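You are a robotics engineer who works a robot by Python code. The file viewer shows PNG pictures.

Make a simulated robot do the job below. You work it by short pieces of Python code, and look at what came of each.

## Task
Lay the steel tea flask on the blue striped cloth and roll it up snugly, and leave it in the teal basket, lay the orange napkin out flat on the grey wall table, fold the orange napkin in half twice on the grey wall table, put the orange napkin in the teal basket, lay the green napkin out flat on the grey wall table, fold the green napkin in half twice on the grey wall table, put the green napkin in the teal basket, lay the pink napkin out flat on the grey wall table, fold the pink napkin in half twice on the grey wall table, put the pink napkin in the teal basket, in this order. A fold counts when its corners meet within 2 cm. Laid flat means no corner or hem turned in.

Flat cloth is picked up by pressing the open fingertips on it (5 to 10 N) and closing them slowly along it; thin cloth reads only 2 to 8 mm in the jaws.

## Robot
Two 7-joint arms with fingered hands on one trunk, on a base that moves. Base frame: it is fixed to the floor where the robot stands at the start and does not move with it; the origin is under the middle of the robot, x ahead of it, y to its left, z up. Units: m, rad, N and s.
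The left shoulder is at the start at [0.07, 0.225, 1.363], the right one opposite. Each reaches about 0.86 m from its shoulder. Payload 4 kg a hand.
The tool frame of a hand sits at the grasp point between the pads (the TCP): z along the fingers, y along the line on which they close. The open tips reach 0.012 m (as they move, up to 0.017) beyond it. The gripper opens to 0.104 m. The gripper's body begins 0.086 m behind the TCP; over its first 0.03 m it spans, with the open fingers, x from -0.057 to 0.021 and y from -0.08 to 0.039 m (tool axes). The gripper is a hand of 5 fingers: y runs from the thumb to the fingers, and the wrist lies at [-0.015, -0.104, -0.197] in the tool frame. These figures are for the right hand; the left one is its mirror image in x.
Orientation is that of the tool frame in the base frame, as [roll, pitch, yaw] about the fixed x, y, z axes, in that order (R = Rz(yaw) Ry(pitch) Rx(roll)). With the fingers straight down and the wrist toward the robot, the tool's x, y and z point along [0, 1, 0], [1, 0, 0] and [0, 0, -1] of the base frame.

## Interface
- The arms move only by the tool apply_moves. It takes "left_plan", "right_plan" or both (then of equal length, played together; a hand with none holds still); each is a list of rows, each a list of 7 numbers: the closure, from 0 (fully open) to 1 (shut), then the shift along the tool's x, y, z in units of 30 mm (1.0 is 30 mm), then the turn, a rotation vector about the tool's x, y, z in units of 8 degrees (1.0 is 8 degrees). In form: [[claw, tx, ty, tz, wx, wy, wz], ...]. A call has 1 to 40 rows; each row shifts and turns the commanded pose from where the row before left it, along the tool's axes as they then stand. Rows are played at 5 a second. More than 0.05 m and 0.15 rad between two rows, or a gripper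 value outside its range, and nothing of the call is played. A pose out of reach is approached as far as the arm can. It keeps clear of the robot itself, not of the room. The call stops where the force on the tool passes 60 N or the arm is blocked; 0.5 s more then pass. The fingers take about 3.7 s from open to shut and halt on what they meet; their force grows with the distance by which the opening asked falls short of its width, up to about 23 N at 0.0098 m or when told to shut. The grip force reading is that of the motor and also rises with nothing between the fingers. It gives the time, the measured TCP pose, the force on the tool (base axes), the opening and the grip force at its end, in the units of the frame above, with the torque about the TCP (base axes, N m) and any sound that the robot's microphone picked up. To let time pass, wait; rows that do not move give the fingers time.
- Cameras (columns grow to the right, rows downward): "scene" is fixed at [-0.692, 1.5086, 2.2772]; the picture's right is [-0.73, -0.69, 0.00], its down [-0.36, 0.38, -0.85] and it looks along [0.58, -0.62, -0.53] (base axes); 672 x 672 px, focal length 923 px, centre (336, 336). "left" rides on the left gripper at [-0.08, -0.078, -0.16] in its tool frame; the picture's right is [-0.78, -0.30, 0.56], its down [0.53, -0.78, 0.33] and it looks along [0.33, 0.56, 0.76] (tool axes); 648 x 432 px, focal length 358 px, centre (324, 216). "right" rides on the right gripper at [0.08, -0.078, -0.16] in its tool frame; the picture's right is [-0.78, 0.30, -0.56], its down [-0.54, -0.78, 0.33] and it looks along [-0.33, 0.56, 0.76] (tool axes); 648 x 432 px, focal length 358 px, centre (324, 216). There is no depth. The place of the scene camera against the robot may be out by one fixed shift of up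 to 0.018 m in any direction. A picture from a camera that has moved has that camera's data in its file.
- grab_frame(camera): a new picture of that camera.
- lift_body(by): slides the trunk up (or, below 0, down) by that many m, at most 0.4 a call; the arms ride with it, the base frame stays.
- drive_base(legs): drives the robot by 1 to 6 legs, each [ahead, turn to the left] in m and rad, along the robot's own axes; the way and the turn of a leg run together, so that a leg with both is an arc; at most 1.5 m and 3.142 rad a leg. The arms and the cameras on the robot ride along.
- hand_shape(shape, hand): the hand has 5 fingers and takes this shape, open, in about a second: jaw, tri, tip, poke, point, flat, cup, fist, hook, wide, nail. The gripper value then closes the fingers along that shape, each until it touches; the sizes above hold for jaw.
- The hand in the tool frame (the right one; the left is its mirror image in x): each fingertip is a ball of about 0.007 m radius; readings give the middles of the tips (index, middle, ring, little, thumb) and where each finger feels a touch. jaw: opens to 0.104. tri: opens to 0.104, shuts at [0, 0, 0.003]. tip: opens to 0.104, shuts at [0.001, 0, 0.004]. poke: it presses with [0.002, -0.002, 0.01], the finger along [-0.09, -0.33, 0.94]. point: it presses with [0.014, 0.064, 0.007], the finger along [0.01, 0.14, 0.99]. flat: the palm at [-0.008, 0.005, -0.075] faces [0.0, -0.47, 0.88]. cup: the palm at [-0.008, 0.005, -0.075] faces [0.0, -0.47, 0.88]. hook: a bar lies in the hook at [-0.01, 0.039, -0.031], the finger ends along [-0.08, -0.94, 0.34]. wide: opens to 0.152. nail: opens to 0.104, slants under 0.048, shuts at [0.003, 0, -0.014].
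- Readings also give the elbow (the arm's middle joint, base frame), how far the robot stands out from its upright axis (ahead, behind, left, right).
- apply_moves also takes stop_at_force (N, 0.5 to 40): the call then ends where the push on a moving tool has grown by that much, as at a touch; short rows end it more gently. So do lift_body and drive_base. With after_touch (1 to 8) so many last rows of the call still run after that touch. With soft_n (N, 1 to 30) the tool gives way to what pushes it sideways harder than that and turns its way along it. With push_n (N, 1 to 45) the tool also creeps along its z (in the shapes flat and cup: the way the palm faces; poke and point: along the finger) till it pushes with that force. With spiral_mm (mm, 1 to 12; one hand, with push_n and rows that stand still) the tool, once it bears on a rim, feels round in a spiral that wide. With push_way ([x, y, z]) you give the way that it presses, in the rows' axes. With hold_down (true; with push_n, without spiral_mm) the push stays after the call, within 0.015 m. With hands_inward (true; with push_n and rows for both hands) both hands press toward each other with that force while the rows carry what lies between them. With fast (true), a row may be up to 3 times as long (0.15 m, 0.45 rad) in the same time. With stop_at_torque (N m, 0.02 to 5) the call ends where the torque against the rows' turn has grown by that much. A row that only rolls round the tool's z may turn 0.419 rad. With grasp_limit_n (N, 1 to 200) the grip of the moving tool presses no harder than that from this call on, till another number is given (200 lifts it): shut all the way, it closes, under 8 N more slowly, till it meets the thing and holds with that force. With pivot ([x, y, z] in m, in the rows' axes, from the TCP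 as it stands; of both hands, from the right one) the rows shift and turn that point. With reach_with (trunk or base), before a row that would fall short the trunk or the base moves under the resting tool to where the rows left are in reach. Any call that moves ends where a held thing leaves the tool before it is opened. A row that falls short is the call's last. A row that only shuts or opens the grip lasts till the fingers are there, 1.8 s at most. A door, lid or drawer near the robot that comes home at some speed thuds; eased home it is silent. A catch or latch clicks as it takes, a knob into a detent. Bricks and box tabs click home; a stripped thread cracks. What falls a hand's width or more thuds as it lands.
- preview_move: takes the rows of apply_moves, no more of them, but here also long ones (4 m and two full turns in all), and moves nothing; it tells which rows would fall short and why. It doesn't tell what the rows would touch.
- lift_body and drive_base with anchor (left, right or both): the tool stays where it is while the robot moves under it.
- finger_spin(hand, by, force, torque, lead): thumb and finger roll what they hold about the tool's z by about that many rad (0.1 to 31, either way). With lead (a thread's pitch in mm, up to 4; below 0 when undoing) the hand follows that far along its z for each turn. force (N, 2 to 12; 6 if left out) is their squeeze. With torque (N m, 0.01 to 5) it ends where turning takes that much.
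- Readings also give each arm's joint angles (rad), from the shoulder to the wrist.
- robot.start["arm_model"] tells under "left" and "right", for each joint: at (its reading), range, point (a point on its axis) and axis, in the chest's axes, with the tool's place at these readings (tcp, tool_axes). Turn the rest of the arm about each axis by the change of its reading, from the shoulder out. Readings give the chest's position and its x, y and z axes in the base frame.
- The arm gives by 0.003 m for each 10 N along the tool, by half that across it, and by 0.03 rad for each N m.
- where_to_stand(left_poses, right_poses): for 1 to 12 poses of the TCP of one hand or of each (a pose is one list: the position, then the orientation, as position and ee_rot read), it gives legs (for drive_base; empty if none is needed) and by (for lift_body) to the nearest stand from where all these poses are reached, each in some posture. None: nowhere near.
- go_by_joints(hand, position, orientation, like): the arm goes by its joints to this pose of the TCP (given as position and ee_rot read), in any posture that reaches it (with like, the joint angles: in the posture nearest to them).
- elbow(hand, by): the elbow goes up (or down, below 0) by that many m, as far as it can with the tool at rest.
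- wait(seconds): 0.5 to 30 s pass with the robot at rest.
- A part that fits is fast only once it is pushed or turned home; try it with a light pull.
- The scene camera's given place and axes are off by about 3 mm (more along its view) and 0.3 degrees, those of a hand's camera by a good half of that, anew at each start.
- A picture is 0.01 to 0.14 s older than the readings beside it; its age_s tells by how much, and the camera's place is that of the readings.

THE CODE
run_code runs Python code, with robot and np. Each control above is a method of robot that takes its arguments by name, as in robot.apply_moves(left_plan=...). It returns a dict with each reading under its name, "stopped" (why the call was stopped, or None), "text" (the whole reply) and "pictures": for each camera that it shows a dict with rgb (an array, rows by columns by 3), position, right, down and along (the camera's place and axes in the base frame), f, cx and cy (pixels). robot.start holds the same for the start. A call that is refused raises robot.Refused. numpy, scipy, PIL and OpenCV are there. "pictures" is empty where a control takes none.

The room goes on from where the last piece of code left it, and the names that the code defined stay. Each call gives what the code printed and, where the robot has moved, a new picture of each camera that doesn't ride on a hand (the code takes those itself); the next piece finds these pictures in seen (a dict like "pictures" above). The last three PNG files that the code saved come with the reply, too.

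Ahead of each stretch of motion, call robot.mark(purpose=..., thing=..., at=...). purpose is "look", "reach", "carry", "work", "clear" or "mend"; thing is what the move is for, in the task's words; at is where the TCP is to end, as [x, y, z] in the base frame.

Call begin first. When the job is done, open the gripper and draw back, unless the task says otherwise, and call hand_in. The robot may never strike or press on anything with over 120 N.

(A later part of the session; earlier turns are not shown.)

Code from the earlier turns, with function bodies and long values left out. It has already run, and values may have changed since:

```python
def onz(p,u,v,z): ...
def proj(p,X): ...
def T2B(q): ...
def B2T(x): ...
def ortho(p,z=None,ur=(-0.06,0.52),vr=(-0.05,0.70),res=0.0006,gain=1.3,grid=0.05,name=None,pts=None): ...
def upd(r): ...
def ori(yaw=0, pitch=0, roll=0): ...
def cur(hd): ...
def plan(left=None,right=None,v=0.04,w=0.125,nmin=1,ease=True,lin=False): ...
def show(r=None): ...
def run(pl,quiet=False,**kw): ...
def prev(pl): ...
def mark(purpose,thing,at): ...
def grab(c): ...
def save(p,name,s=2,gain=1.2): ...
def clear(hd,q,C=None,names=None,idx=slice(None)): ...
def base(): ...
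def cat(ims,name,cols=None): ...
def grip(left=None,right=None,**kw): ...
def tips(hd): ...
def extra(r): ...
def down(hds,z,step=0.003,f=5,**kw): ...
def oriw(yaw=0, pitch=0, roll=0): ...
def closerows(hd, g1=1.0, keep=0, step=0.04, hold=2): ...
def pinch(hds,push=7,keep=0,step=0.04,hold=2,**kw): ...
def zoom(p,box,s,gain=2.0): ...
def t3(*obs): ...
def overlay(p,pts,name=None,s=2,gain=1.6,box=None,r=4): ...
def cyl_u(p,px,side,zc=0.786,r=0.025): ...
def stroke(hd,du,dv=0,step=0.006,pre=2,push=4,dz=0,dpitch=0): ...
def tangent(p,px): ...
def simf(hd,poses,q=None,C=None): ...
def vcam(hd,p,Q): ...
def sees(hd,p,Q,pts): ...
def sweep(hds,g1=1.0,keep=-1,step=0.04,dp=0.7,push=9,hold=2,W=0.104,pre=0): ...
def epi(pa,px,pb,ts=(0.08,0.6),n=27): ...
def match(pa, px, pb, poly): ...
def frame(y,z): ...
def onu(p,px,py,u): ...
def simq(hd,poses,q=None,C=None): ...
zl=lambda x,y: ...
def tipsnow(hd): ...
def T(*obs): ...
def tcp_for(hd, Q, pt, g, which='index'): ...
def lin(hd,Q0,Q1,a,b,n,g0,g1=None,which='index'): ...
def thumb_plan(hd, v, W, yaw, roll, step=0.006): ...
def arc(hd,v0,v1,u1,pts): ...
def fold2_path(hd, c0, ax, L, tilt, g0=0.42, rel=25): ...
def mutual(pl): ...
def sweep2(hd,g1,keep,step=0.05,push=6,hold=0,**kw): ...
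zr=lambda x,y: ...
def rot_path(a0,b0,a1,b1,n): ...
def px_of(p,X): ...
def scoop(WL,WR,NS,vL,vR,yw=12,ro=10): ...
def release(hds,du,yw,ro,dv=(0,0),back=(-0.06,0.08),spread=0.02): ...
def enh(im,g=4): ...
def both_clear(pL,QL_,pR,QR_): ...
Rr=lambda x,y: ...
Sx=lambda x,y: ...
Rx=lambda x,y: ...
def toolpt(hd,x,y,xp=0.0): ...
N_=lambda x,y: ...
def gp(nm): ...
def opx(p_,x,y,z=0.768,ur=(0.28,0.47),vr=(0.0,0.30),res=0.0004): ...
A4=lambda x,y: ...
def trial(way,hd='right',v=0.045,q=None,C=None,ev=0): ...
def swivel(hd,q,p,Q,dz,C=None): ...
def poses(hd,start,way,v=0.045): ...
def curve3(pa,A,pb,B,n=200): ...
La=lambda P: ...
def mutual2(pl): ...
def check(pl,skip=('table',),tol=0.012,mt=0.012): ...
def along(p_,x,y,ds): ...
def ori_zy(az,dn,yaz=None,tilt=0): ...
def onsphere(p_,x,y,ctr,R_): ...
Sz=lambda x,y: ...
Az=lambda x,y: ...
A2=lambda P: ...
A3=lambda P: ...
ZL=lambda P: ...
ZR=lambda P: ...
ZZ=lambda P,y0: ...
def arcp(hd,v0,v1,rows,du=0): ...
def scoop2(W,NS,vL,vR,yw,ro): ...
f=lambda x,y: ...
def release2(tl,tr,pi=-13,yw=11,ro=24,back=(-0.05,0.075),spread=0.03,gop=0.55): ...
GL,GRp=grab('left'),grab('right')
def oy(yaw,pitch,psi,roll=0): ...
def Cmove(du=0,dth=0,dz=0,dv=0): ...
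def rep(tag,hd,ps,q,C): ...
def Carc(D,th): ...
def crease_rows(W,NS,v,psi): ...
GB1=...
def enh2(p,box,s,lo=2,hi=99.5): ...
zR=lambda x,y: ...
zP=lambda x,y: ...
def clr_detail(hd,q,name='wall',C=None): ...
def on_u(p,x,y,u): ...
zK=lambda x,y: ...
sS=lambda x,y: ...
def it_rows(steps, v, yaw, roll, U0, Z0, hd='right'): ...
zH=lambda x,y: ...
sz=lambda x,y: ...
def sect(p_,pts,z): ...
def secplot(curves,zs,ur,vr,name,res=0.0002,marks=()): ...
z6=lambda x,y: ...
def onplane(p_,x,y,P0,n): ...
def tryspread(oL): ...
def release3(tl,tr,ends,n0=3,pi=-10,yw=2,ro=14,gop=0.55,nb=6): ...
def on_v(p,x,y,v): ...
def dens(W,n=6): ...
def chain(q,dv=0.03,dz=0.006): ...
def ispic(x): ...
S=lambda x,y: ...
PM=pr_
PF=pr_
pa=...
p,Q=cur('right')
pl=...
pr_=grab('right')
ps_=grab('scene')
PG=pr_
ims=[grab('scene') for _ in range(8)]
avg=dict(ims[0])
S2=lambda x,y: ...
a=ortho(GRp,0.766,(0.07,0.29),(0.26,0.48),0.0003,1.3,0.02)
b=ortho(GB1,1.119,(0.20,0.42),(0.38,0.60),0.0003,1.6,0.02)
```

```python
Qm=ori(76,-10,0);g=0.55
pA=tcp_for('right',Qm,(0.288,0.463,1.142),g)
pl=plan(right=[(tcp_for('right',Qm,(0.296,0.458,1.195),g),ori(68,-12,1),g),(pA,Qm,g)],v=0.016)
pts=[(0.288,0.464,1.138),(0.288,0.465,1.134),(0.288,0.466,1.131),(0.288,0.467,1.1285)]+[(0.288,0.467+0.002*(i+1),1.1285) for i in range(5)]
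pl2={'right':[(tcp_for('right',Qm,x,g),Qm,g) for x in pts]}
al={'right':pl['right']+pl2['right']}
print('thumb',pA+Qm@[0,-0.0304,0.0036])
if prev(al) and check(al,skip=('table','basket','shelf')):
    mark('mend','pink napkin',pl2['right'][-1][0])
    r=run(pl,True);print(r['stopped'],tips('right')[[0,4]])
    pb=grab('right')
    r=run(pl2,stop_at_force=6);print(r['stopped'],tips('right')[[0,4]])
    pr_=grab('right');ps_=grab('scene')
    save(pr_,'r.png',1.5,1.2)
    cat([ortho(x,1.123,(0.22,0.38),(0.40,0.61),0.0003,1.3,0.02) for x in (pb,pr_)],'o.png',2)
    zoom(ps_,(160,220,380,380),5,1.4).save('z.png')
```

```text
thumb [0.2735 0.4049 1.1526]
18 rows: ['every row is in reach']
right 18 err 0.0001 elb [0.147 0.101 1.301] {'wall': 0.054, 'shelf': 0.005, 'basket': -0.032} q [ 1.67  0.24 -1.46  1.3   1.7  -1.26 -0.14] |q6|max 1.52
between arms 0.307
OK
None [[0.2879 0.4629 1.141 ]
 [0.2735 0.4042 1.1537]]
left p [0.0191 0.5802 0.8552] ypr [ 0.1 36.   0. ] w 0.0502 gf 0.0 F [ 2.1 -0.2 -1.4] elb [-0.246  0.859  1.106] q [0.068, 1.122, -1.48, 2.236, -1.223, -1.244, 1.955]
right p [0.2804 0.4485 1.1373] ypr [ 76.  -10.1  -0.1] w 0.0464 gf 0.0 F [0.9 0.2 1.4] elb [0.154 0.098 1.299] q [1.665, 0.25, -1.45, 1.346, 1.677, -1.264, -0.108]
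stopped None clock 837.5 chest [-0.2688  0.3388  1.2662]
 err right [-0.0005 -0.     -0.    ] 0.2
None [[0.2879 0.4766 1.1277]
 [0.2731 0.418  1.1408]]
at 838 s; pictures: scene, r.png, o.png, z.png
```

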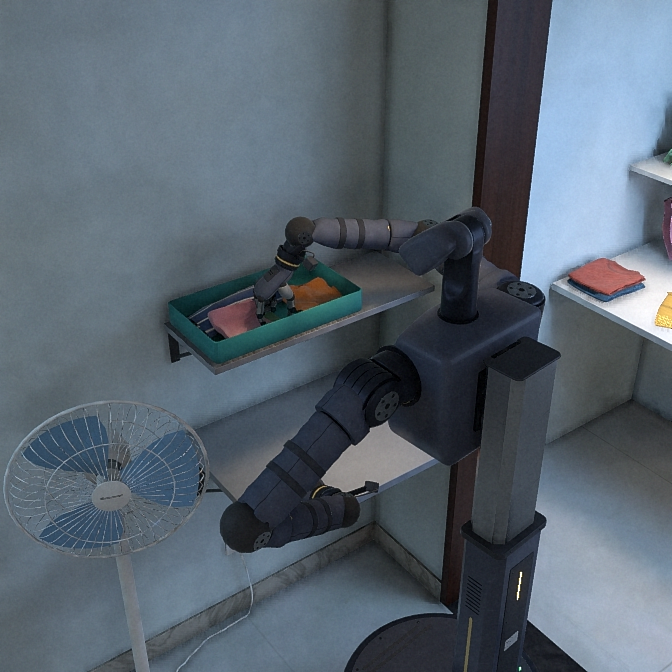

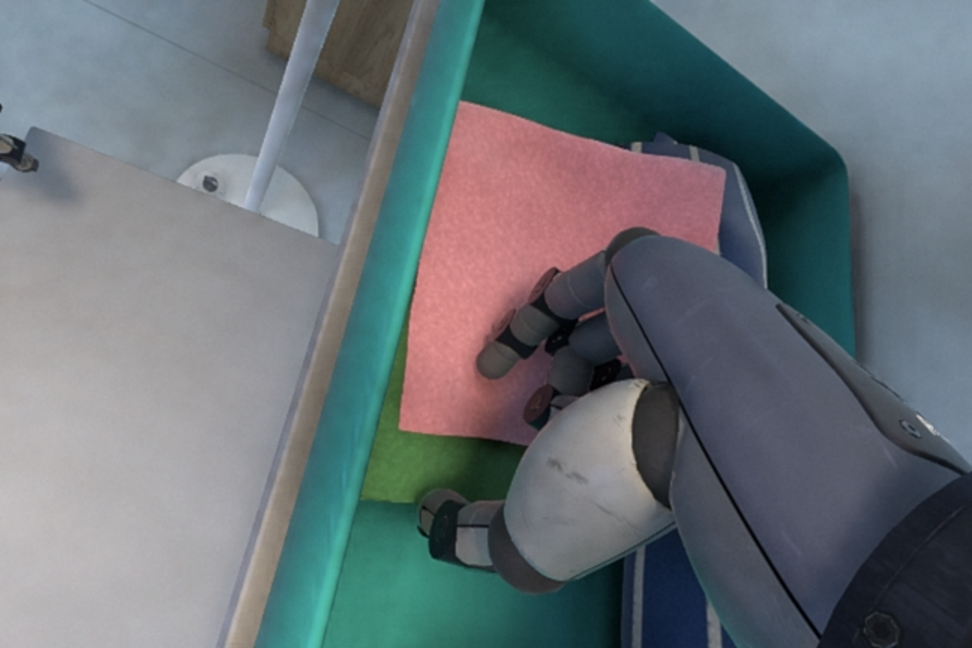

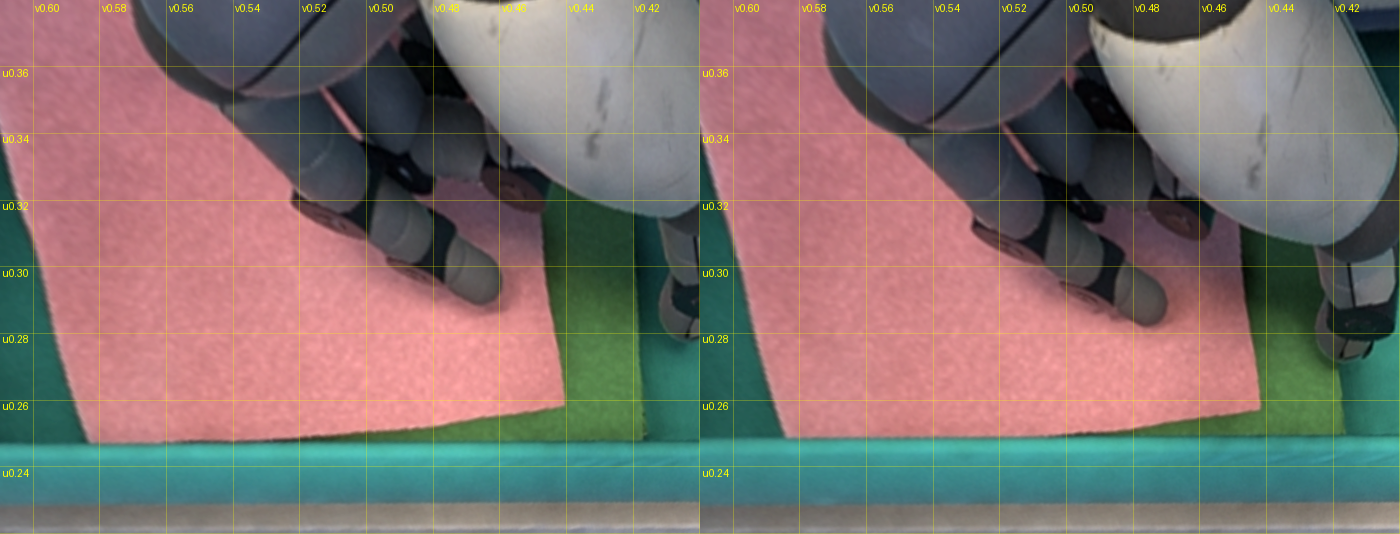

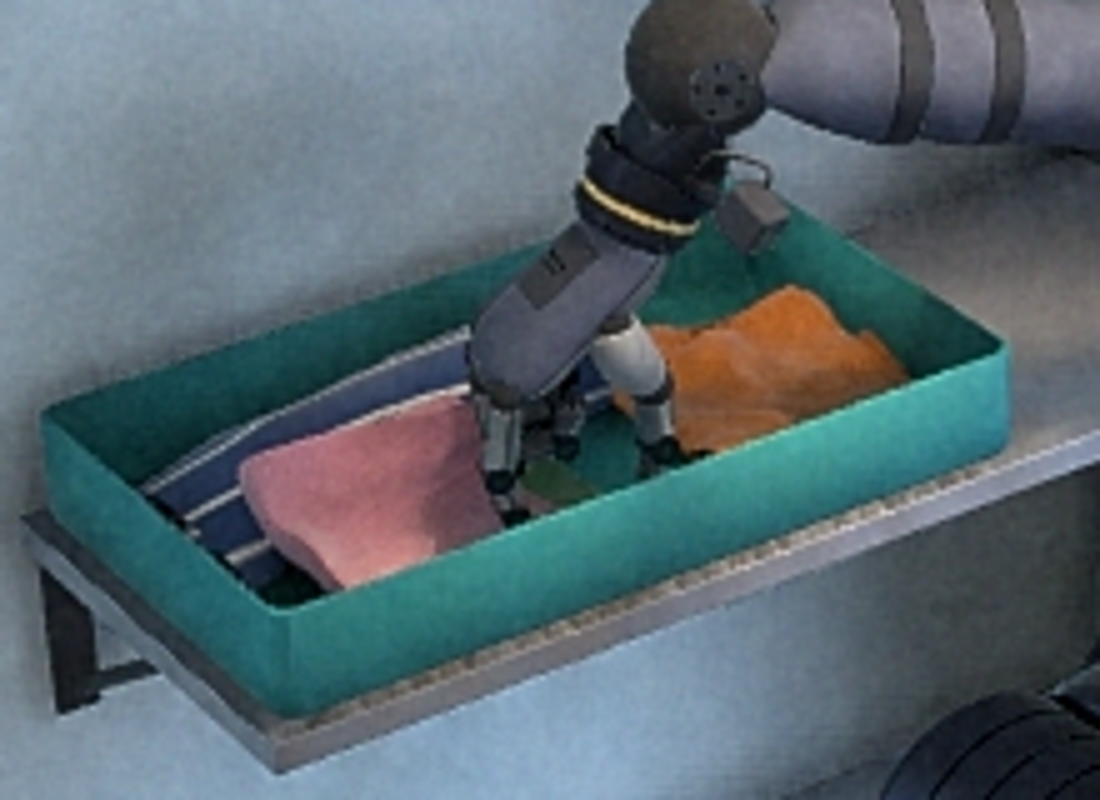

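```python
p,Q=cur('right')
pl2={'right':[(p+[0,0.0,-0.001],Q,0.55),(p+[0,0.001,-0.002],Q,0.55)]+[(p+[0,0.001+0.002*(i+1),-0.002],Q,0.55) for i in range(4)]}
r=run(pl2,stop_at_force=7);print(r['stopped'],tips('right')[[0,4]])
pc=pr_
pr_=grab('right');ps_=grab('scene')
save(pr_,'r.png',1.5,1.2)
cat([ortho(x,1.123,(0.22,0.38),(0.40,0.61),0.0003,1.3,0.02) for x in (pc,pr_)],'o.png',2)
zoom(ps_,(160,220,380,380),5,1.4).save('z.png')
```

```text
left p [0.019  0.5801 0.8553] ypr [-0. 36.  0.] w 0.0502 gf 0.0 F [ 2.6 -0.5 -1.7] elb [-0.246  0.859  1.106] q [0.068, 1.122, -1.48, 2.236, -1.223, -1.244, 1.955]
right p [0.2808 0.4571 1.1355] ypr [ 75.9 -10.   -0.1] w 0.0464 gf 0.1 F [-0.4 -0.9 -0.7] elb [0.155 0.107 1.298] q [1.662, 0.225, -1.45, 1.323, 1.67, -1.26, -0.106]
stopped None clock 839.1 chest [-0.2689  0.3387  1.2662]
 err right [ 0.0004 -0.0005  0.0002] 0.1
None [[0.2883 0.4852 1.126 ]
 [0.2735 0.4266 1.1389]]
at 839 s; pictures: scene, r.png, o.png, z.png
```

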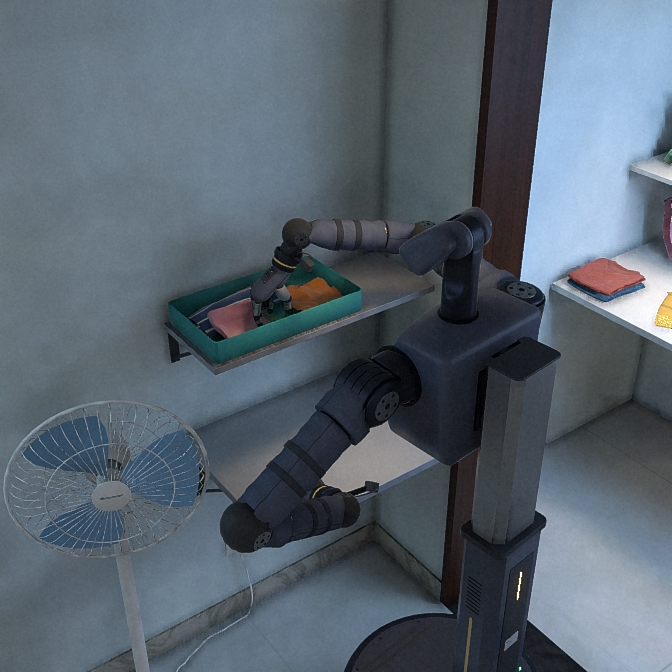

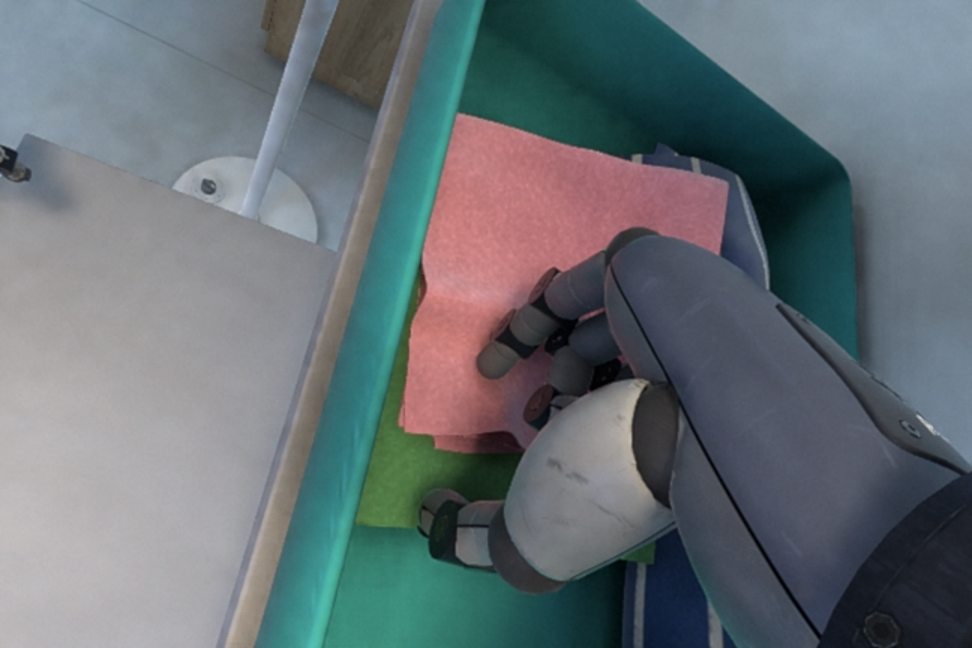

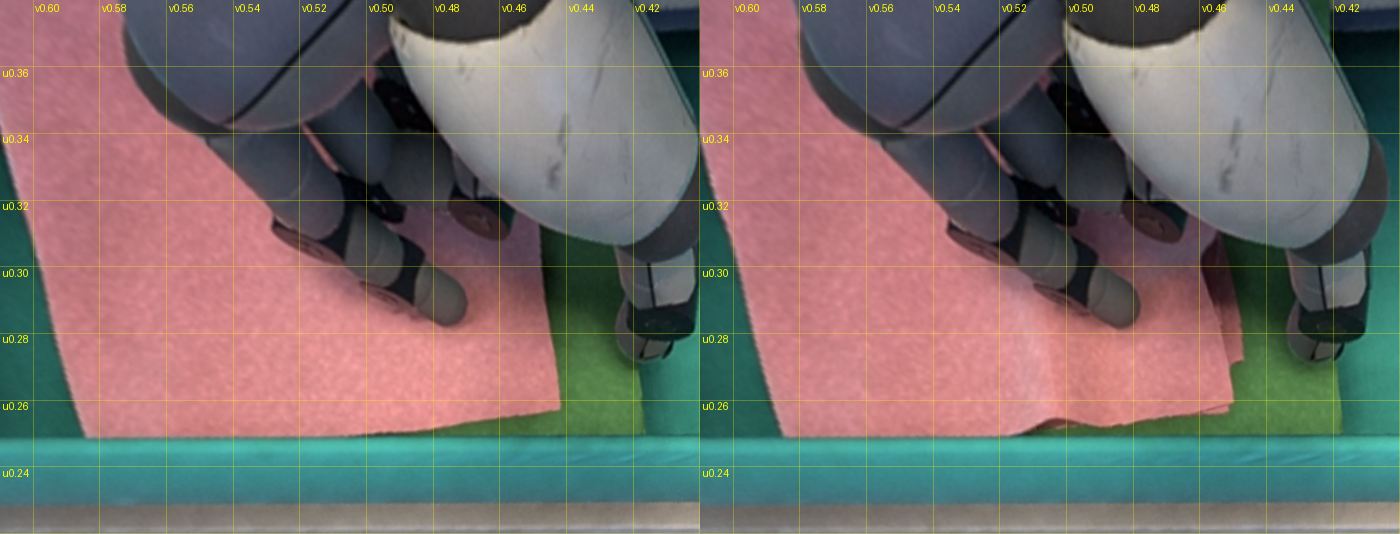

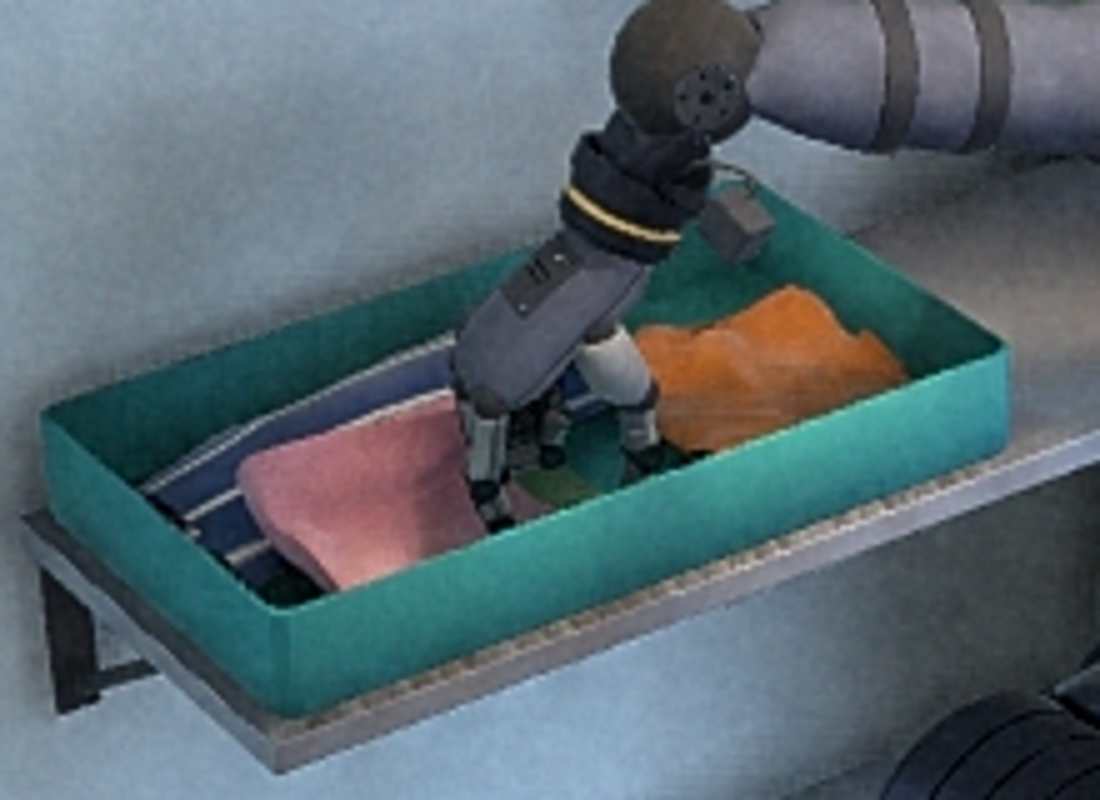

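```python
p,Q=cur('right')
pl=plan(right=[(p+[0,0.0,0.018],Q,0.55),(p+[0.008,-0.008,0.06],ori(68,-13,1),0.42),((0.305,0.425,1.262),ori(52,-17,3),0.1)],v=0.014)
if prev(pl) and check(pl,skip=('table','basket','shelf')):
    mark('clear','pink napkin',pl['right'][-1][0])
    r=run(pl);print(r['stopped'])
pr_=grab('right');ps_=grab('scene')
save(pr_,'r.png',1.5,1.2)
ortho(pr_,1.122,(0.22,0.42),(0.39,0.62),0.00025,1.3,0.02,'o.png')
zoom(ps_,(160,220,380,380),5,1.4).save('z.png')
```

```text
11 rows: ['every row is in reach']
right 11 err 0.0001 elb [0.13  0.137 1.376] {'shelf': 0.01, 'basket': -0.027} q [ 1.9   0.12 -1.43  0.97  1.77 -1.55  0.12] |q6|max 1.55
between arms 0.307
OK
left p [0.019  0.5802 0.8552] ypr [ 0.1 36.   0. ] w 0.0502 gf 0.0 F [ 2.4 -0.7 -1.8] elb [-0.246  0.859  1.105] q [0.068, 1.122, -1.48, 2.238, -1.223, -1.244, 1.955]
right p [0.3053 0.4254 1.262 ] ypr [ 52.1 -17.1   3. ] w 0.0927 gf 0.2 F [ 2.5 -0.8 -1.7] elb [0.137 0.132 1.379] q [1.913, 0.141, -1.445, 1.019, 1.782, -1.538, 0.147]
stopped None clock 841.6 chest [-0.2689  0.3389  1.2656]
 err right [0.0003 0.0004 0.    ] 0.2
None
at 842 s; pictures: scene, r.png, o.png, z.png
```

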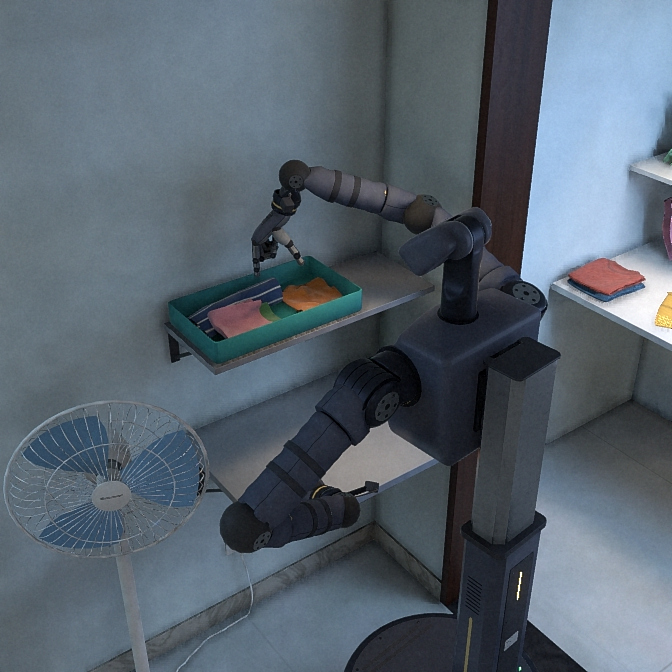

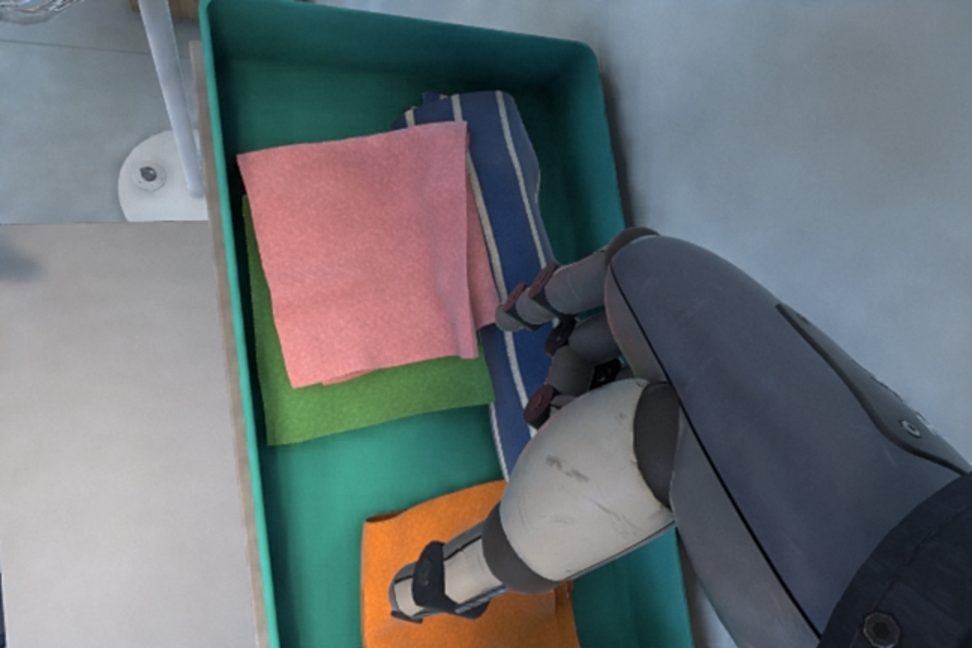

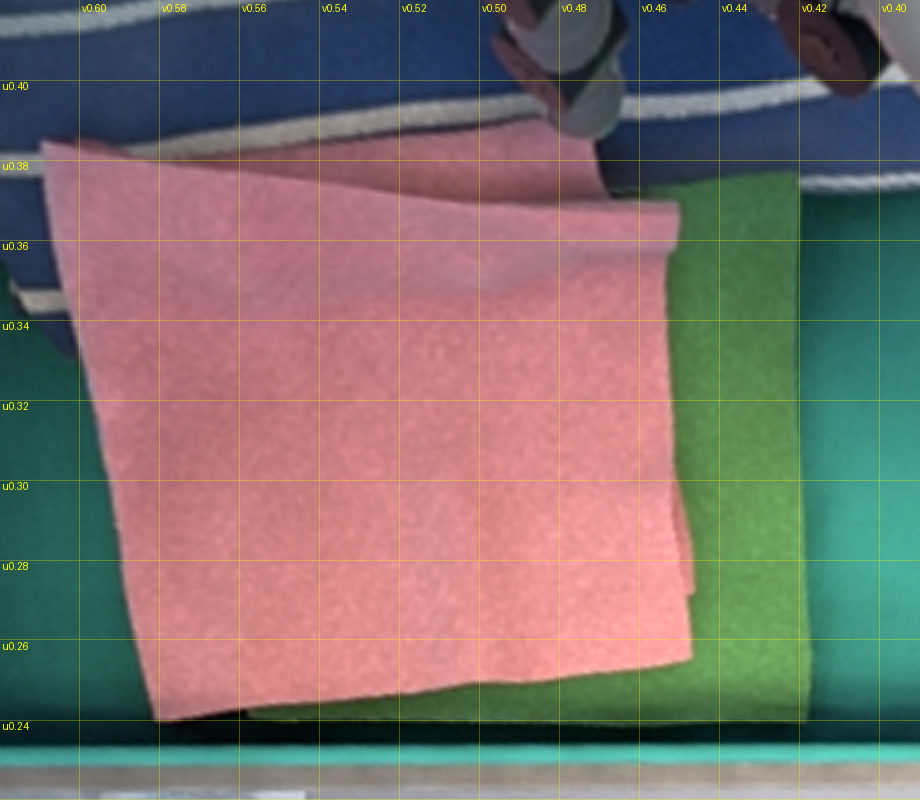

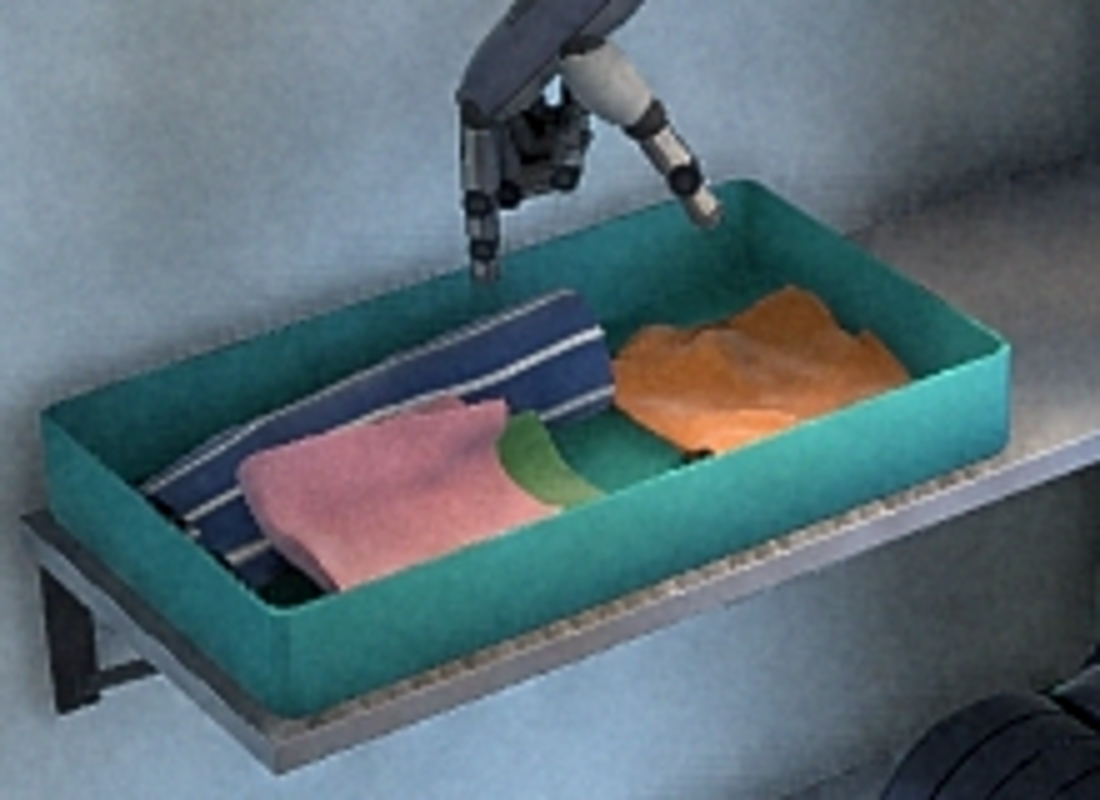

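```python
pL,QL=cur('left')
pl=plan(right=[((0.27,0.35,1.275),ori(42,-15,3),0.0),((0.215,0.245,1.28),ori(28,-12,3),0.0)],left=[(pL+[-0.03,0,0.015],QL,0.0)],v=0.025)
okp=prev(pl);okc=check(pl)
Qs,e,el,mn=simq('right',pl['right']);C,fw,iv,Rz=Carc(-0.133,-5);print(clear('right',Qs[-1],C))
cam=vcam('right',*pl['right'][-1][:2]);print(proj(cam,T2B(np.array([[0.275,0.235,1.12],[0.41,0.235,1.12],[0.41,0.37,1.12],[0.275,0.37,1.12]])))*1.5)
```

```text
10 rows: ['every row is in reach']
left 10 err 0.0001 elb [-0.261  0.863  1.117] {'table': 0.056} q [ 0.02  1.17 -1.51  2.3  -1.28 -1.29  1.95] |q6|max 1.29
right 10 err 0.0002 elb [ 0.062 -0.072  1.376] {'wall': -0.047, 'wall2': 0.042} q [ 2.02  0.79 -1.43  1.81  1.76 -1.57  0.71] |q6|max 1.57
between arms 0.423
NOT OK
{'wall': 0.094, 'back': 0.298, 'shelf': 0.171, 'basket': 0.128, 'table': 0.495, 'fan': 0.543, 'wall2': 0.181}
[[448.3769 390.7379]
 [580.1641 297.9322]
 [492.0158 147.6344]
 [340.6257 215.33  ]]
at 842 s; pictures: scene
```

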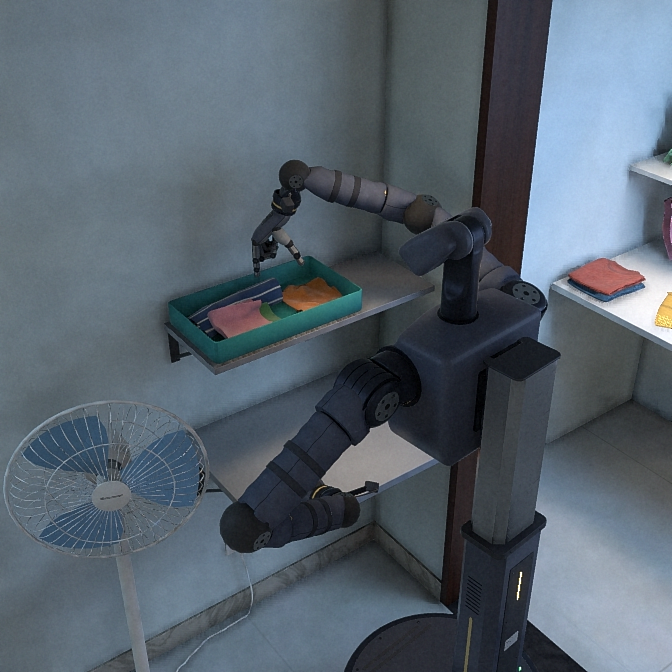

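```python
C,fw,iv,Rz=Carc(-0.133,-5)
mark('clear','teal basket',fw(cur('right')[0]))
r=upd(robot.drive_base(legs=[[-0.133,np.radians(-5)]]));show()
pz=grab('right');save(pz,'l.png',1.5,1.2)
pL,QL=cur('left');p,Q=cur('right')
pl=plan(right=[((0.10,0.33,1.25),ori(30,-8,2),0.0)],left=[(pL+[-0.015,0,0.01],QL,0.0)],v=0.015)
okp=prev(pl);okc=check(pl)
if okp and okc and not r['stopped']:
    mark('clear','teal basket',pl['right'][-1][0])
    r=run(pl);print(r['stopped'])
pr_=grab('right');ps_=grab('scene')
save(pr_,'r.png',1.5,1.2)
zoom(ps_,(160,220,380,380),5,1.4).save('z.png')
```

```text
left p [-0.0929  0.5431  0.8552] ypr [-5.1 36.   0. ] w 0.0502 gf 0.0 F [ 2.6 -0.2 -0.7] elb [-0.333  0.844  1.105] q [0.068, 1.122, -1.478, 2.238, -1.222, -1.244, 1.953]
right p [0.178  0.3642 1.2615] ypr [ 46.6 -17.1   3. ] w 0.0929 gf 0.0 F [ 0.2  1.5 -2.1] elb [-0.016  0.086  1.379] q [1.915, 0.141, -1.447, 1.023, 1.78, -1.538, 0.157]
stopped None clock 843.5 chest [-0.4011  0.3286  1.2656]
7 rows: ['every row is in reach']
left 7 err 0.0 elb [-0.342  0.847  1.111] {} q [ 0.05  1.15 -1.49  2.28 -1.24 -1.26  1.94] |q6|max 1.26
right 7 err 0.0002 elb [-0.049 -0.014  1.386] {} q [ 1.97  0.45 -1.48  1.68  1.63 -1.4   0.79] |q6|max 1.52
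between arms 0.394
OK
left p [-0.108   0.5435  0.8652] ypr [-5.2 36.  -0.1] w 0.0935 gf 0.2 F [ 3.4 -0.6 -1.7] elb [-0.338  0.848  1.111] q [0.035, 1.147, -1.492, 2.281, -1.257, -1.274, 1.944]
right p [0.0994 0.33   1.2499] ypr [30.2 -8.   1.8] w 0.1036 gf 0.1 F [ 1.7  1.  -0.7] elb [-0.043 -0.016  1.387] q [1.976, 0.459, -1.477, 1.71, 1.632, -1.407, 0.808]
stopped None clock 845.4 chest [-0.4015  0.3285  1.265 ]
 err left [-0.0001  0.0004  0.    ] 0.1
 err right [-0.0006 -0.     -0.0001] 0.3
None
at 847 s; pictures: scene, l.png, r.png, z.png
```

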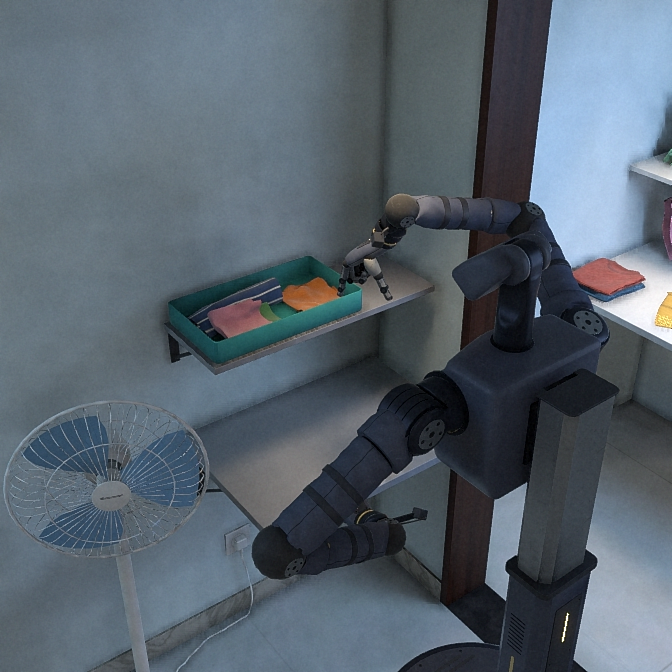

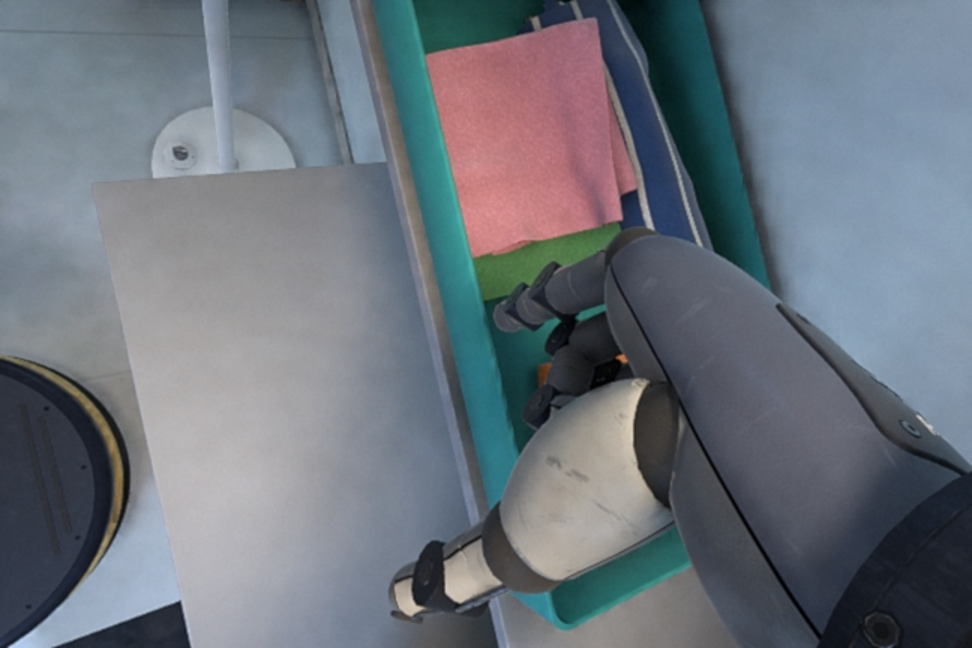

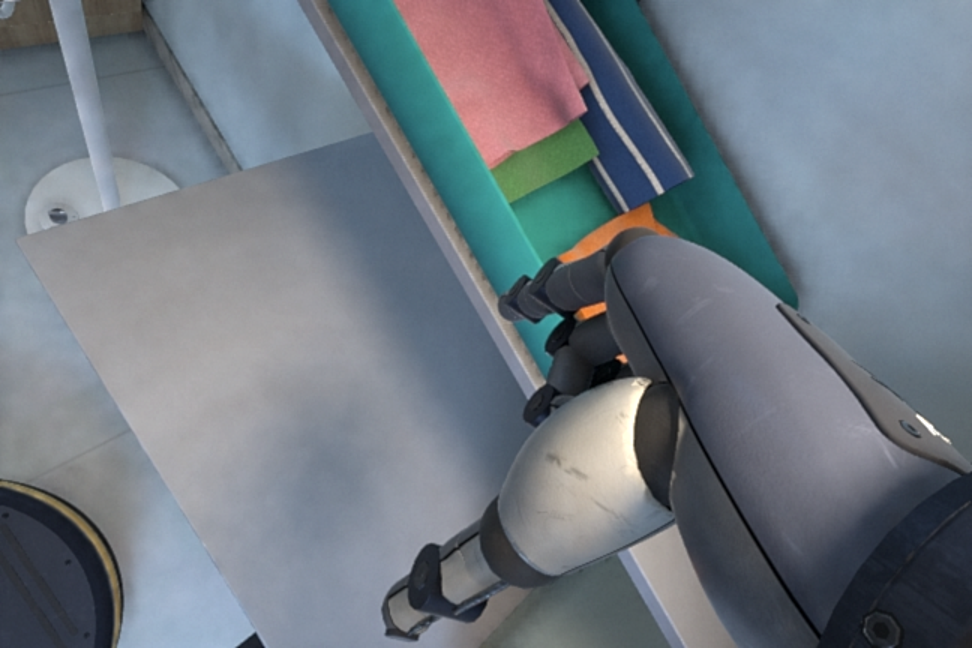

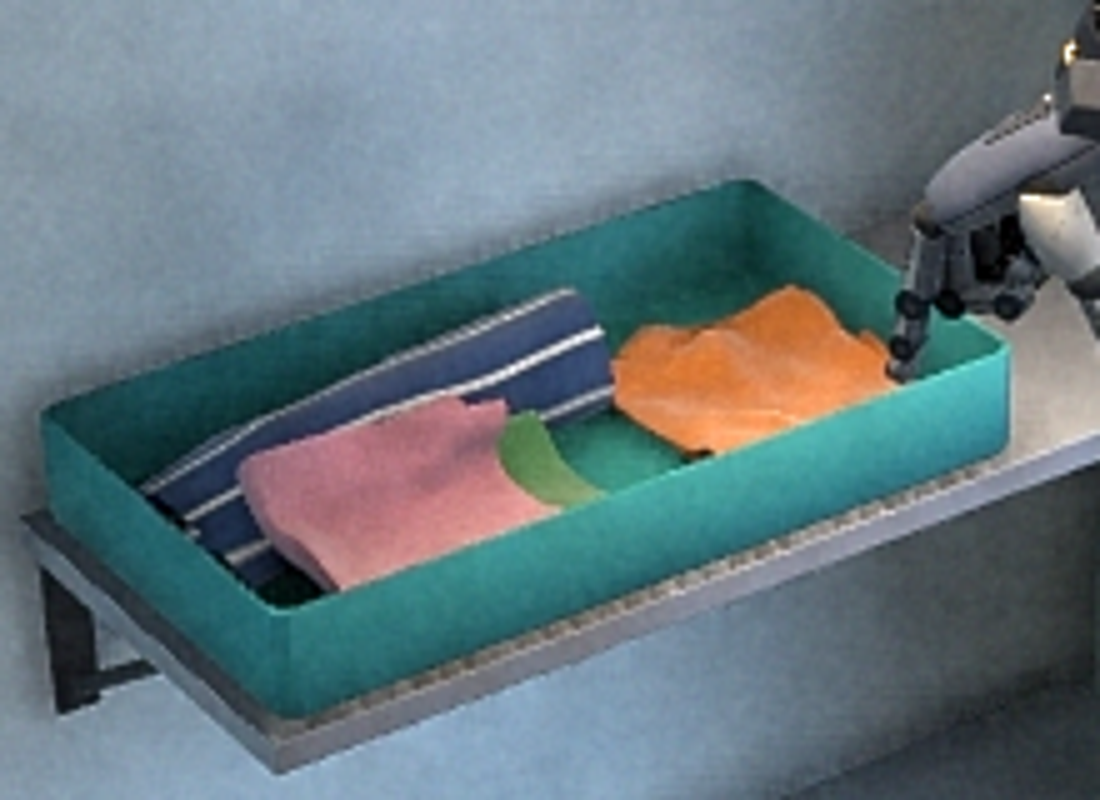

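```python
s0=robot.start['pictures']['scene'];s1=grab('scene')
cat([zoom(s0,(0,0,672,672),1.3,1.2),zoom(s1,(0,0,672,672),1.3,1.2)],'z.png',2)
```

```text
at 849 s; pictures: z.png
```

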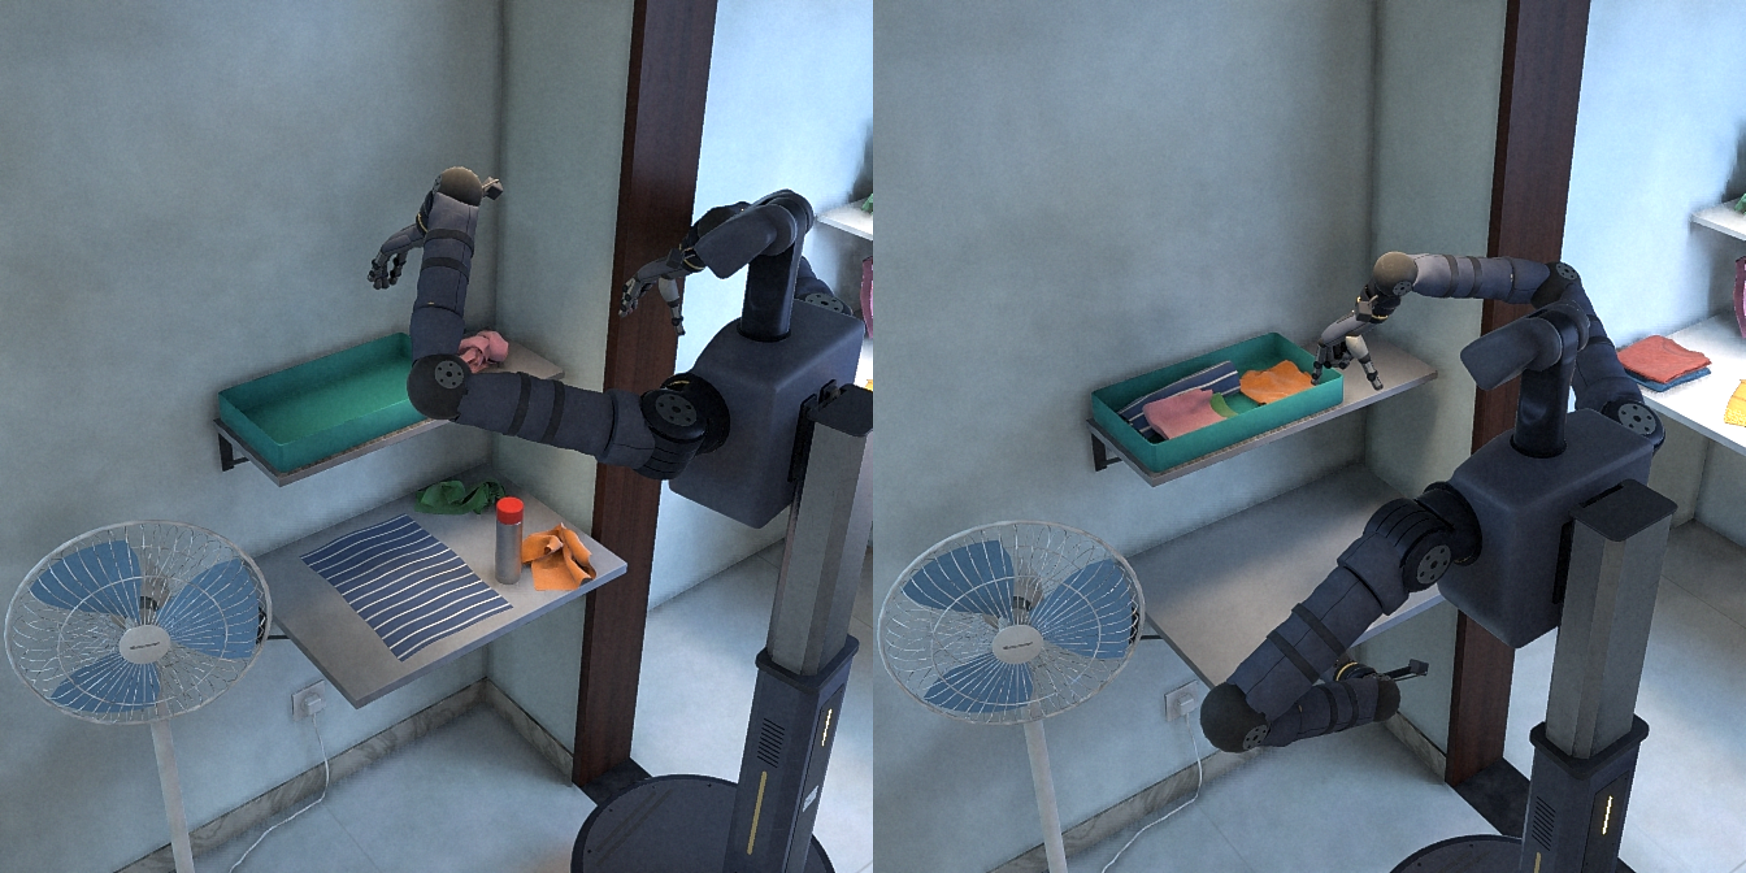

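Request:
hand_in()

```text
Handed in.
```

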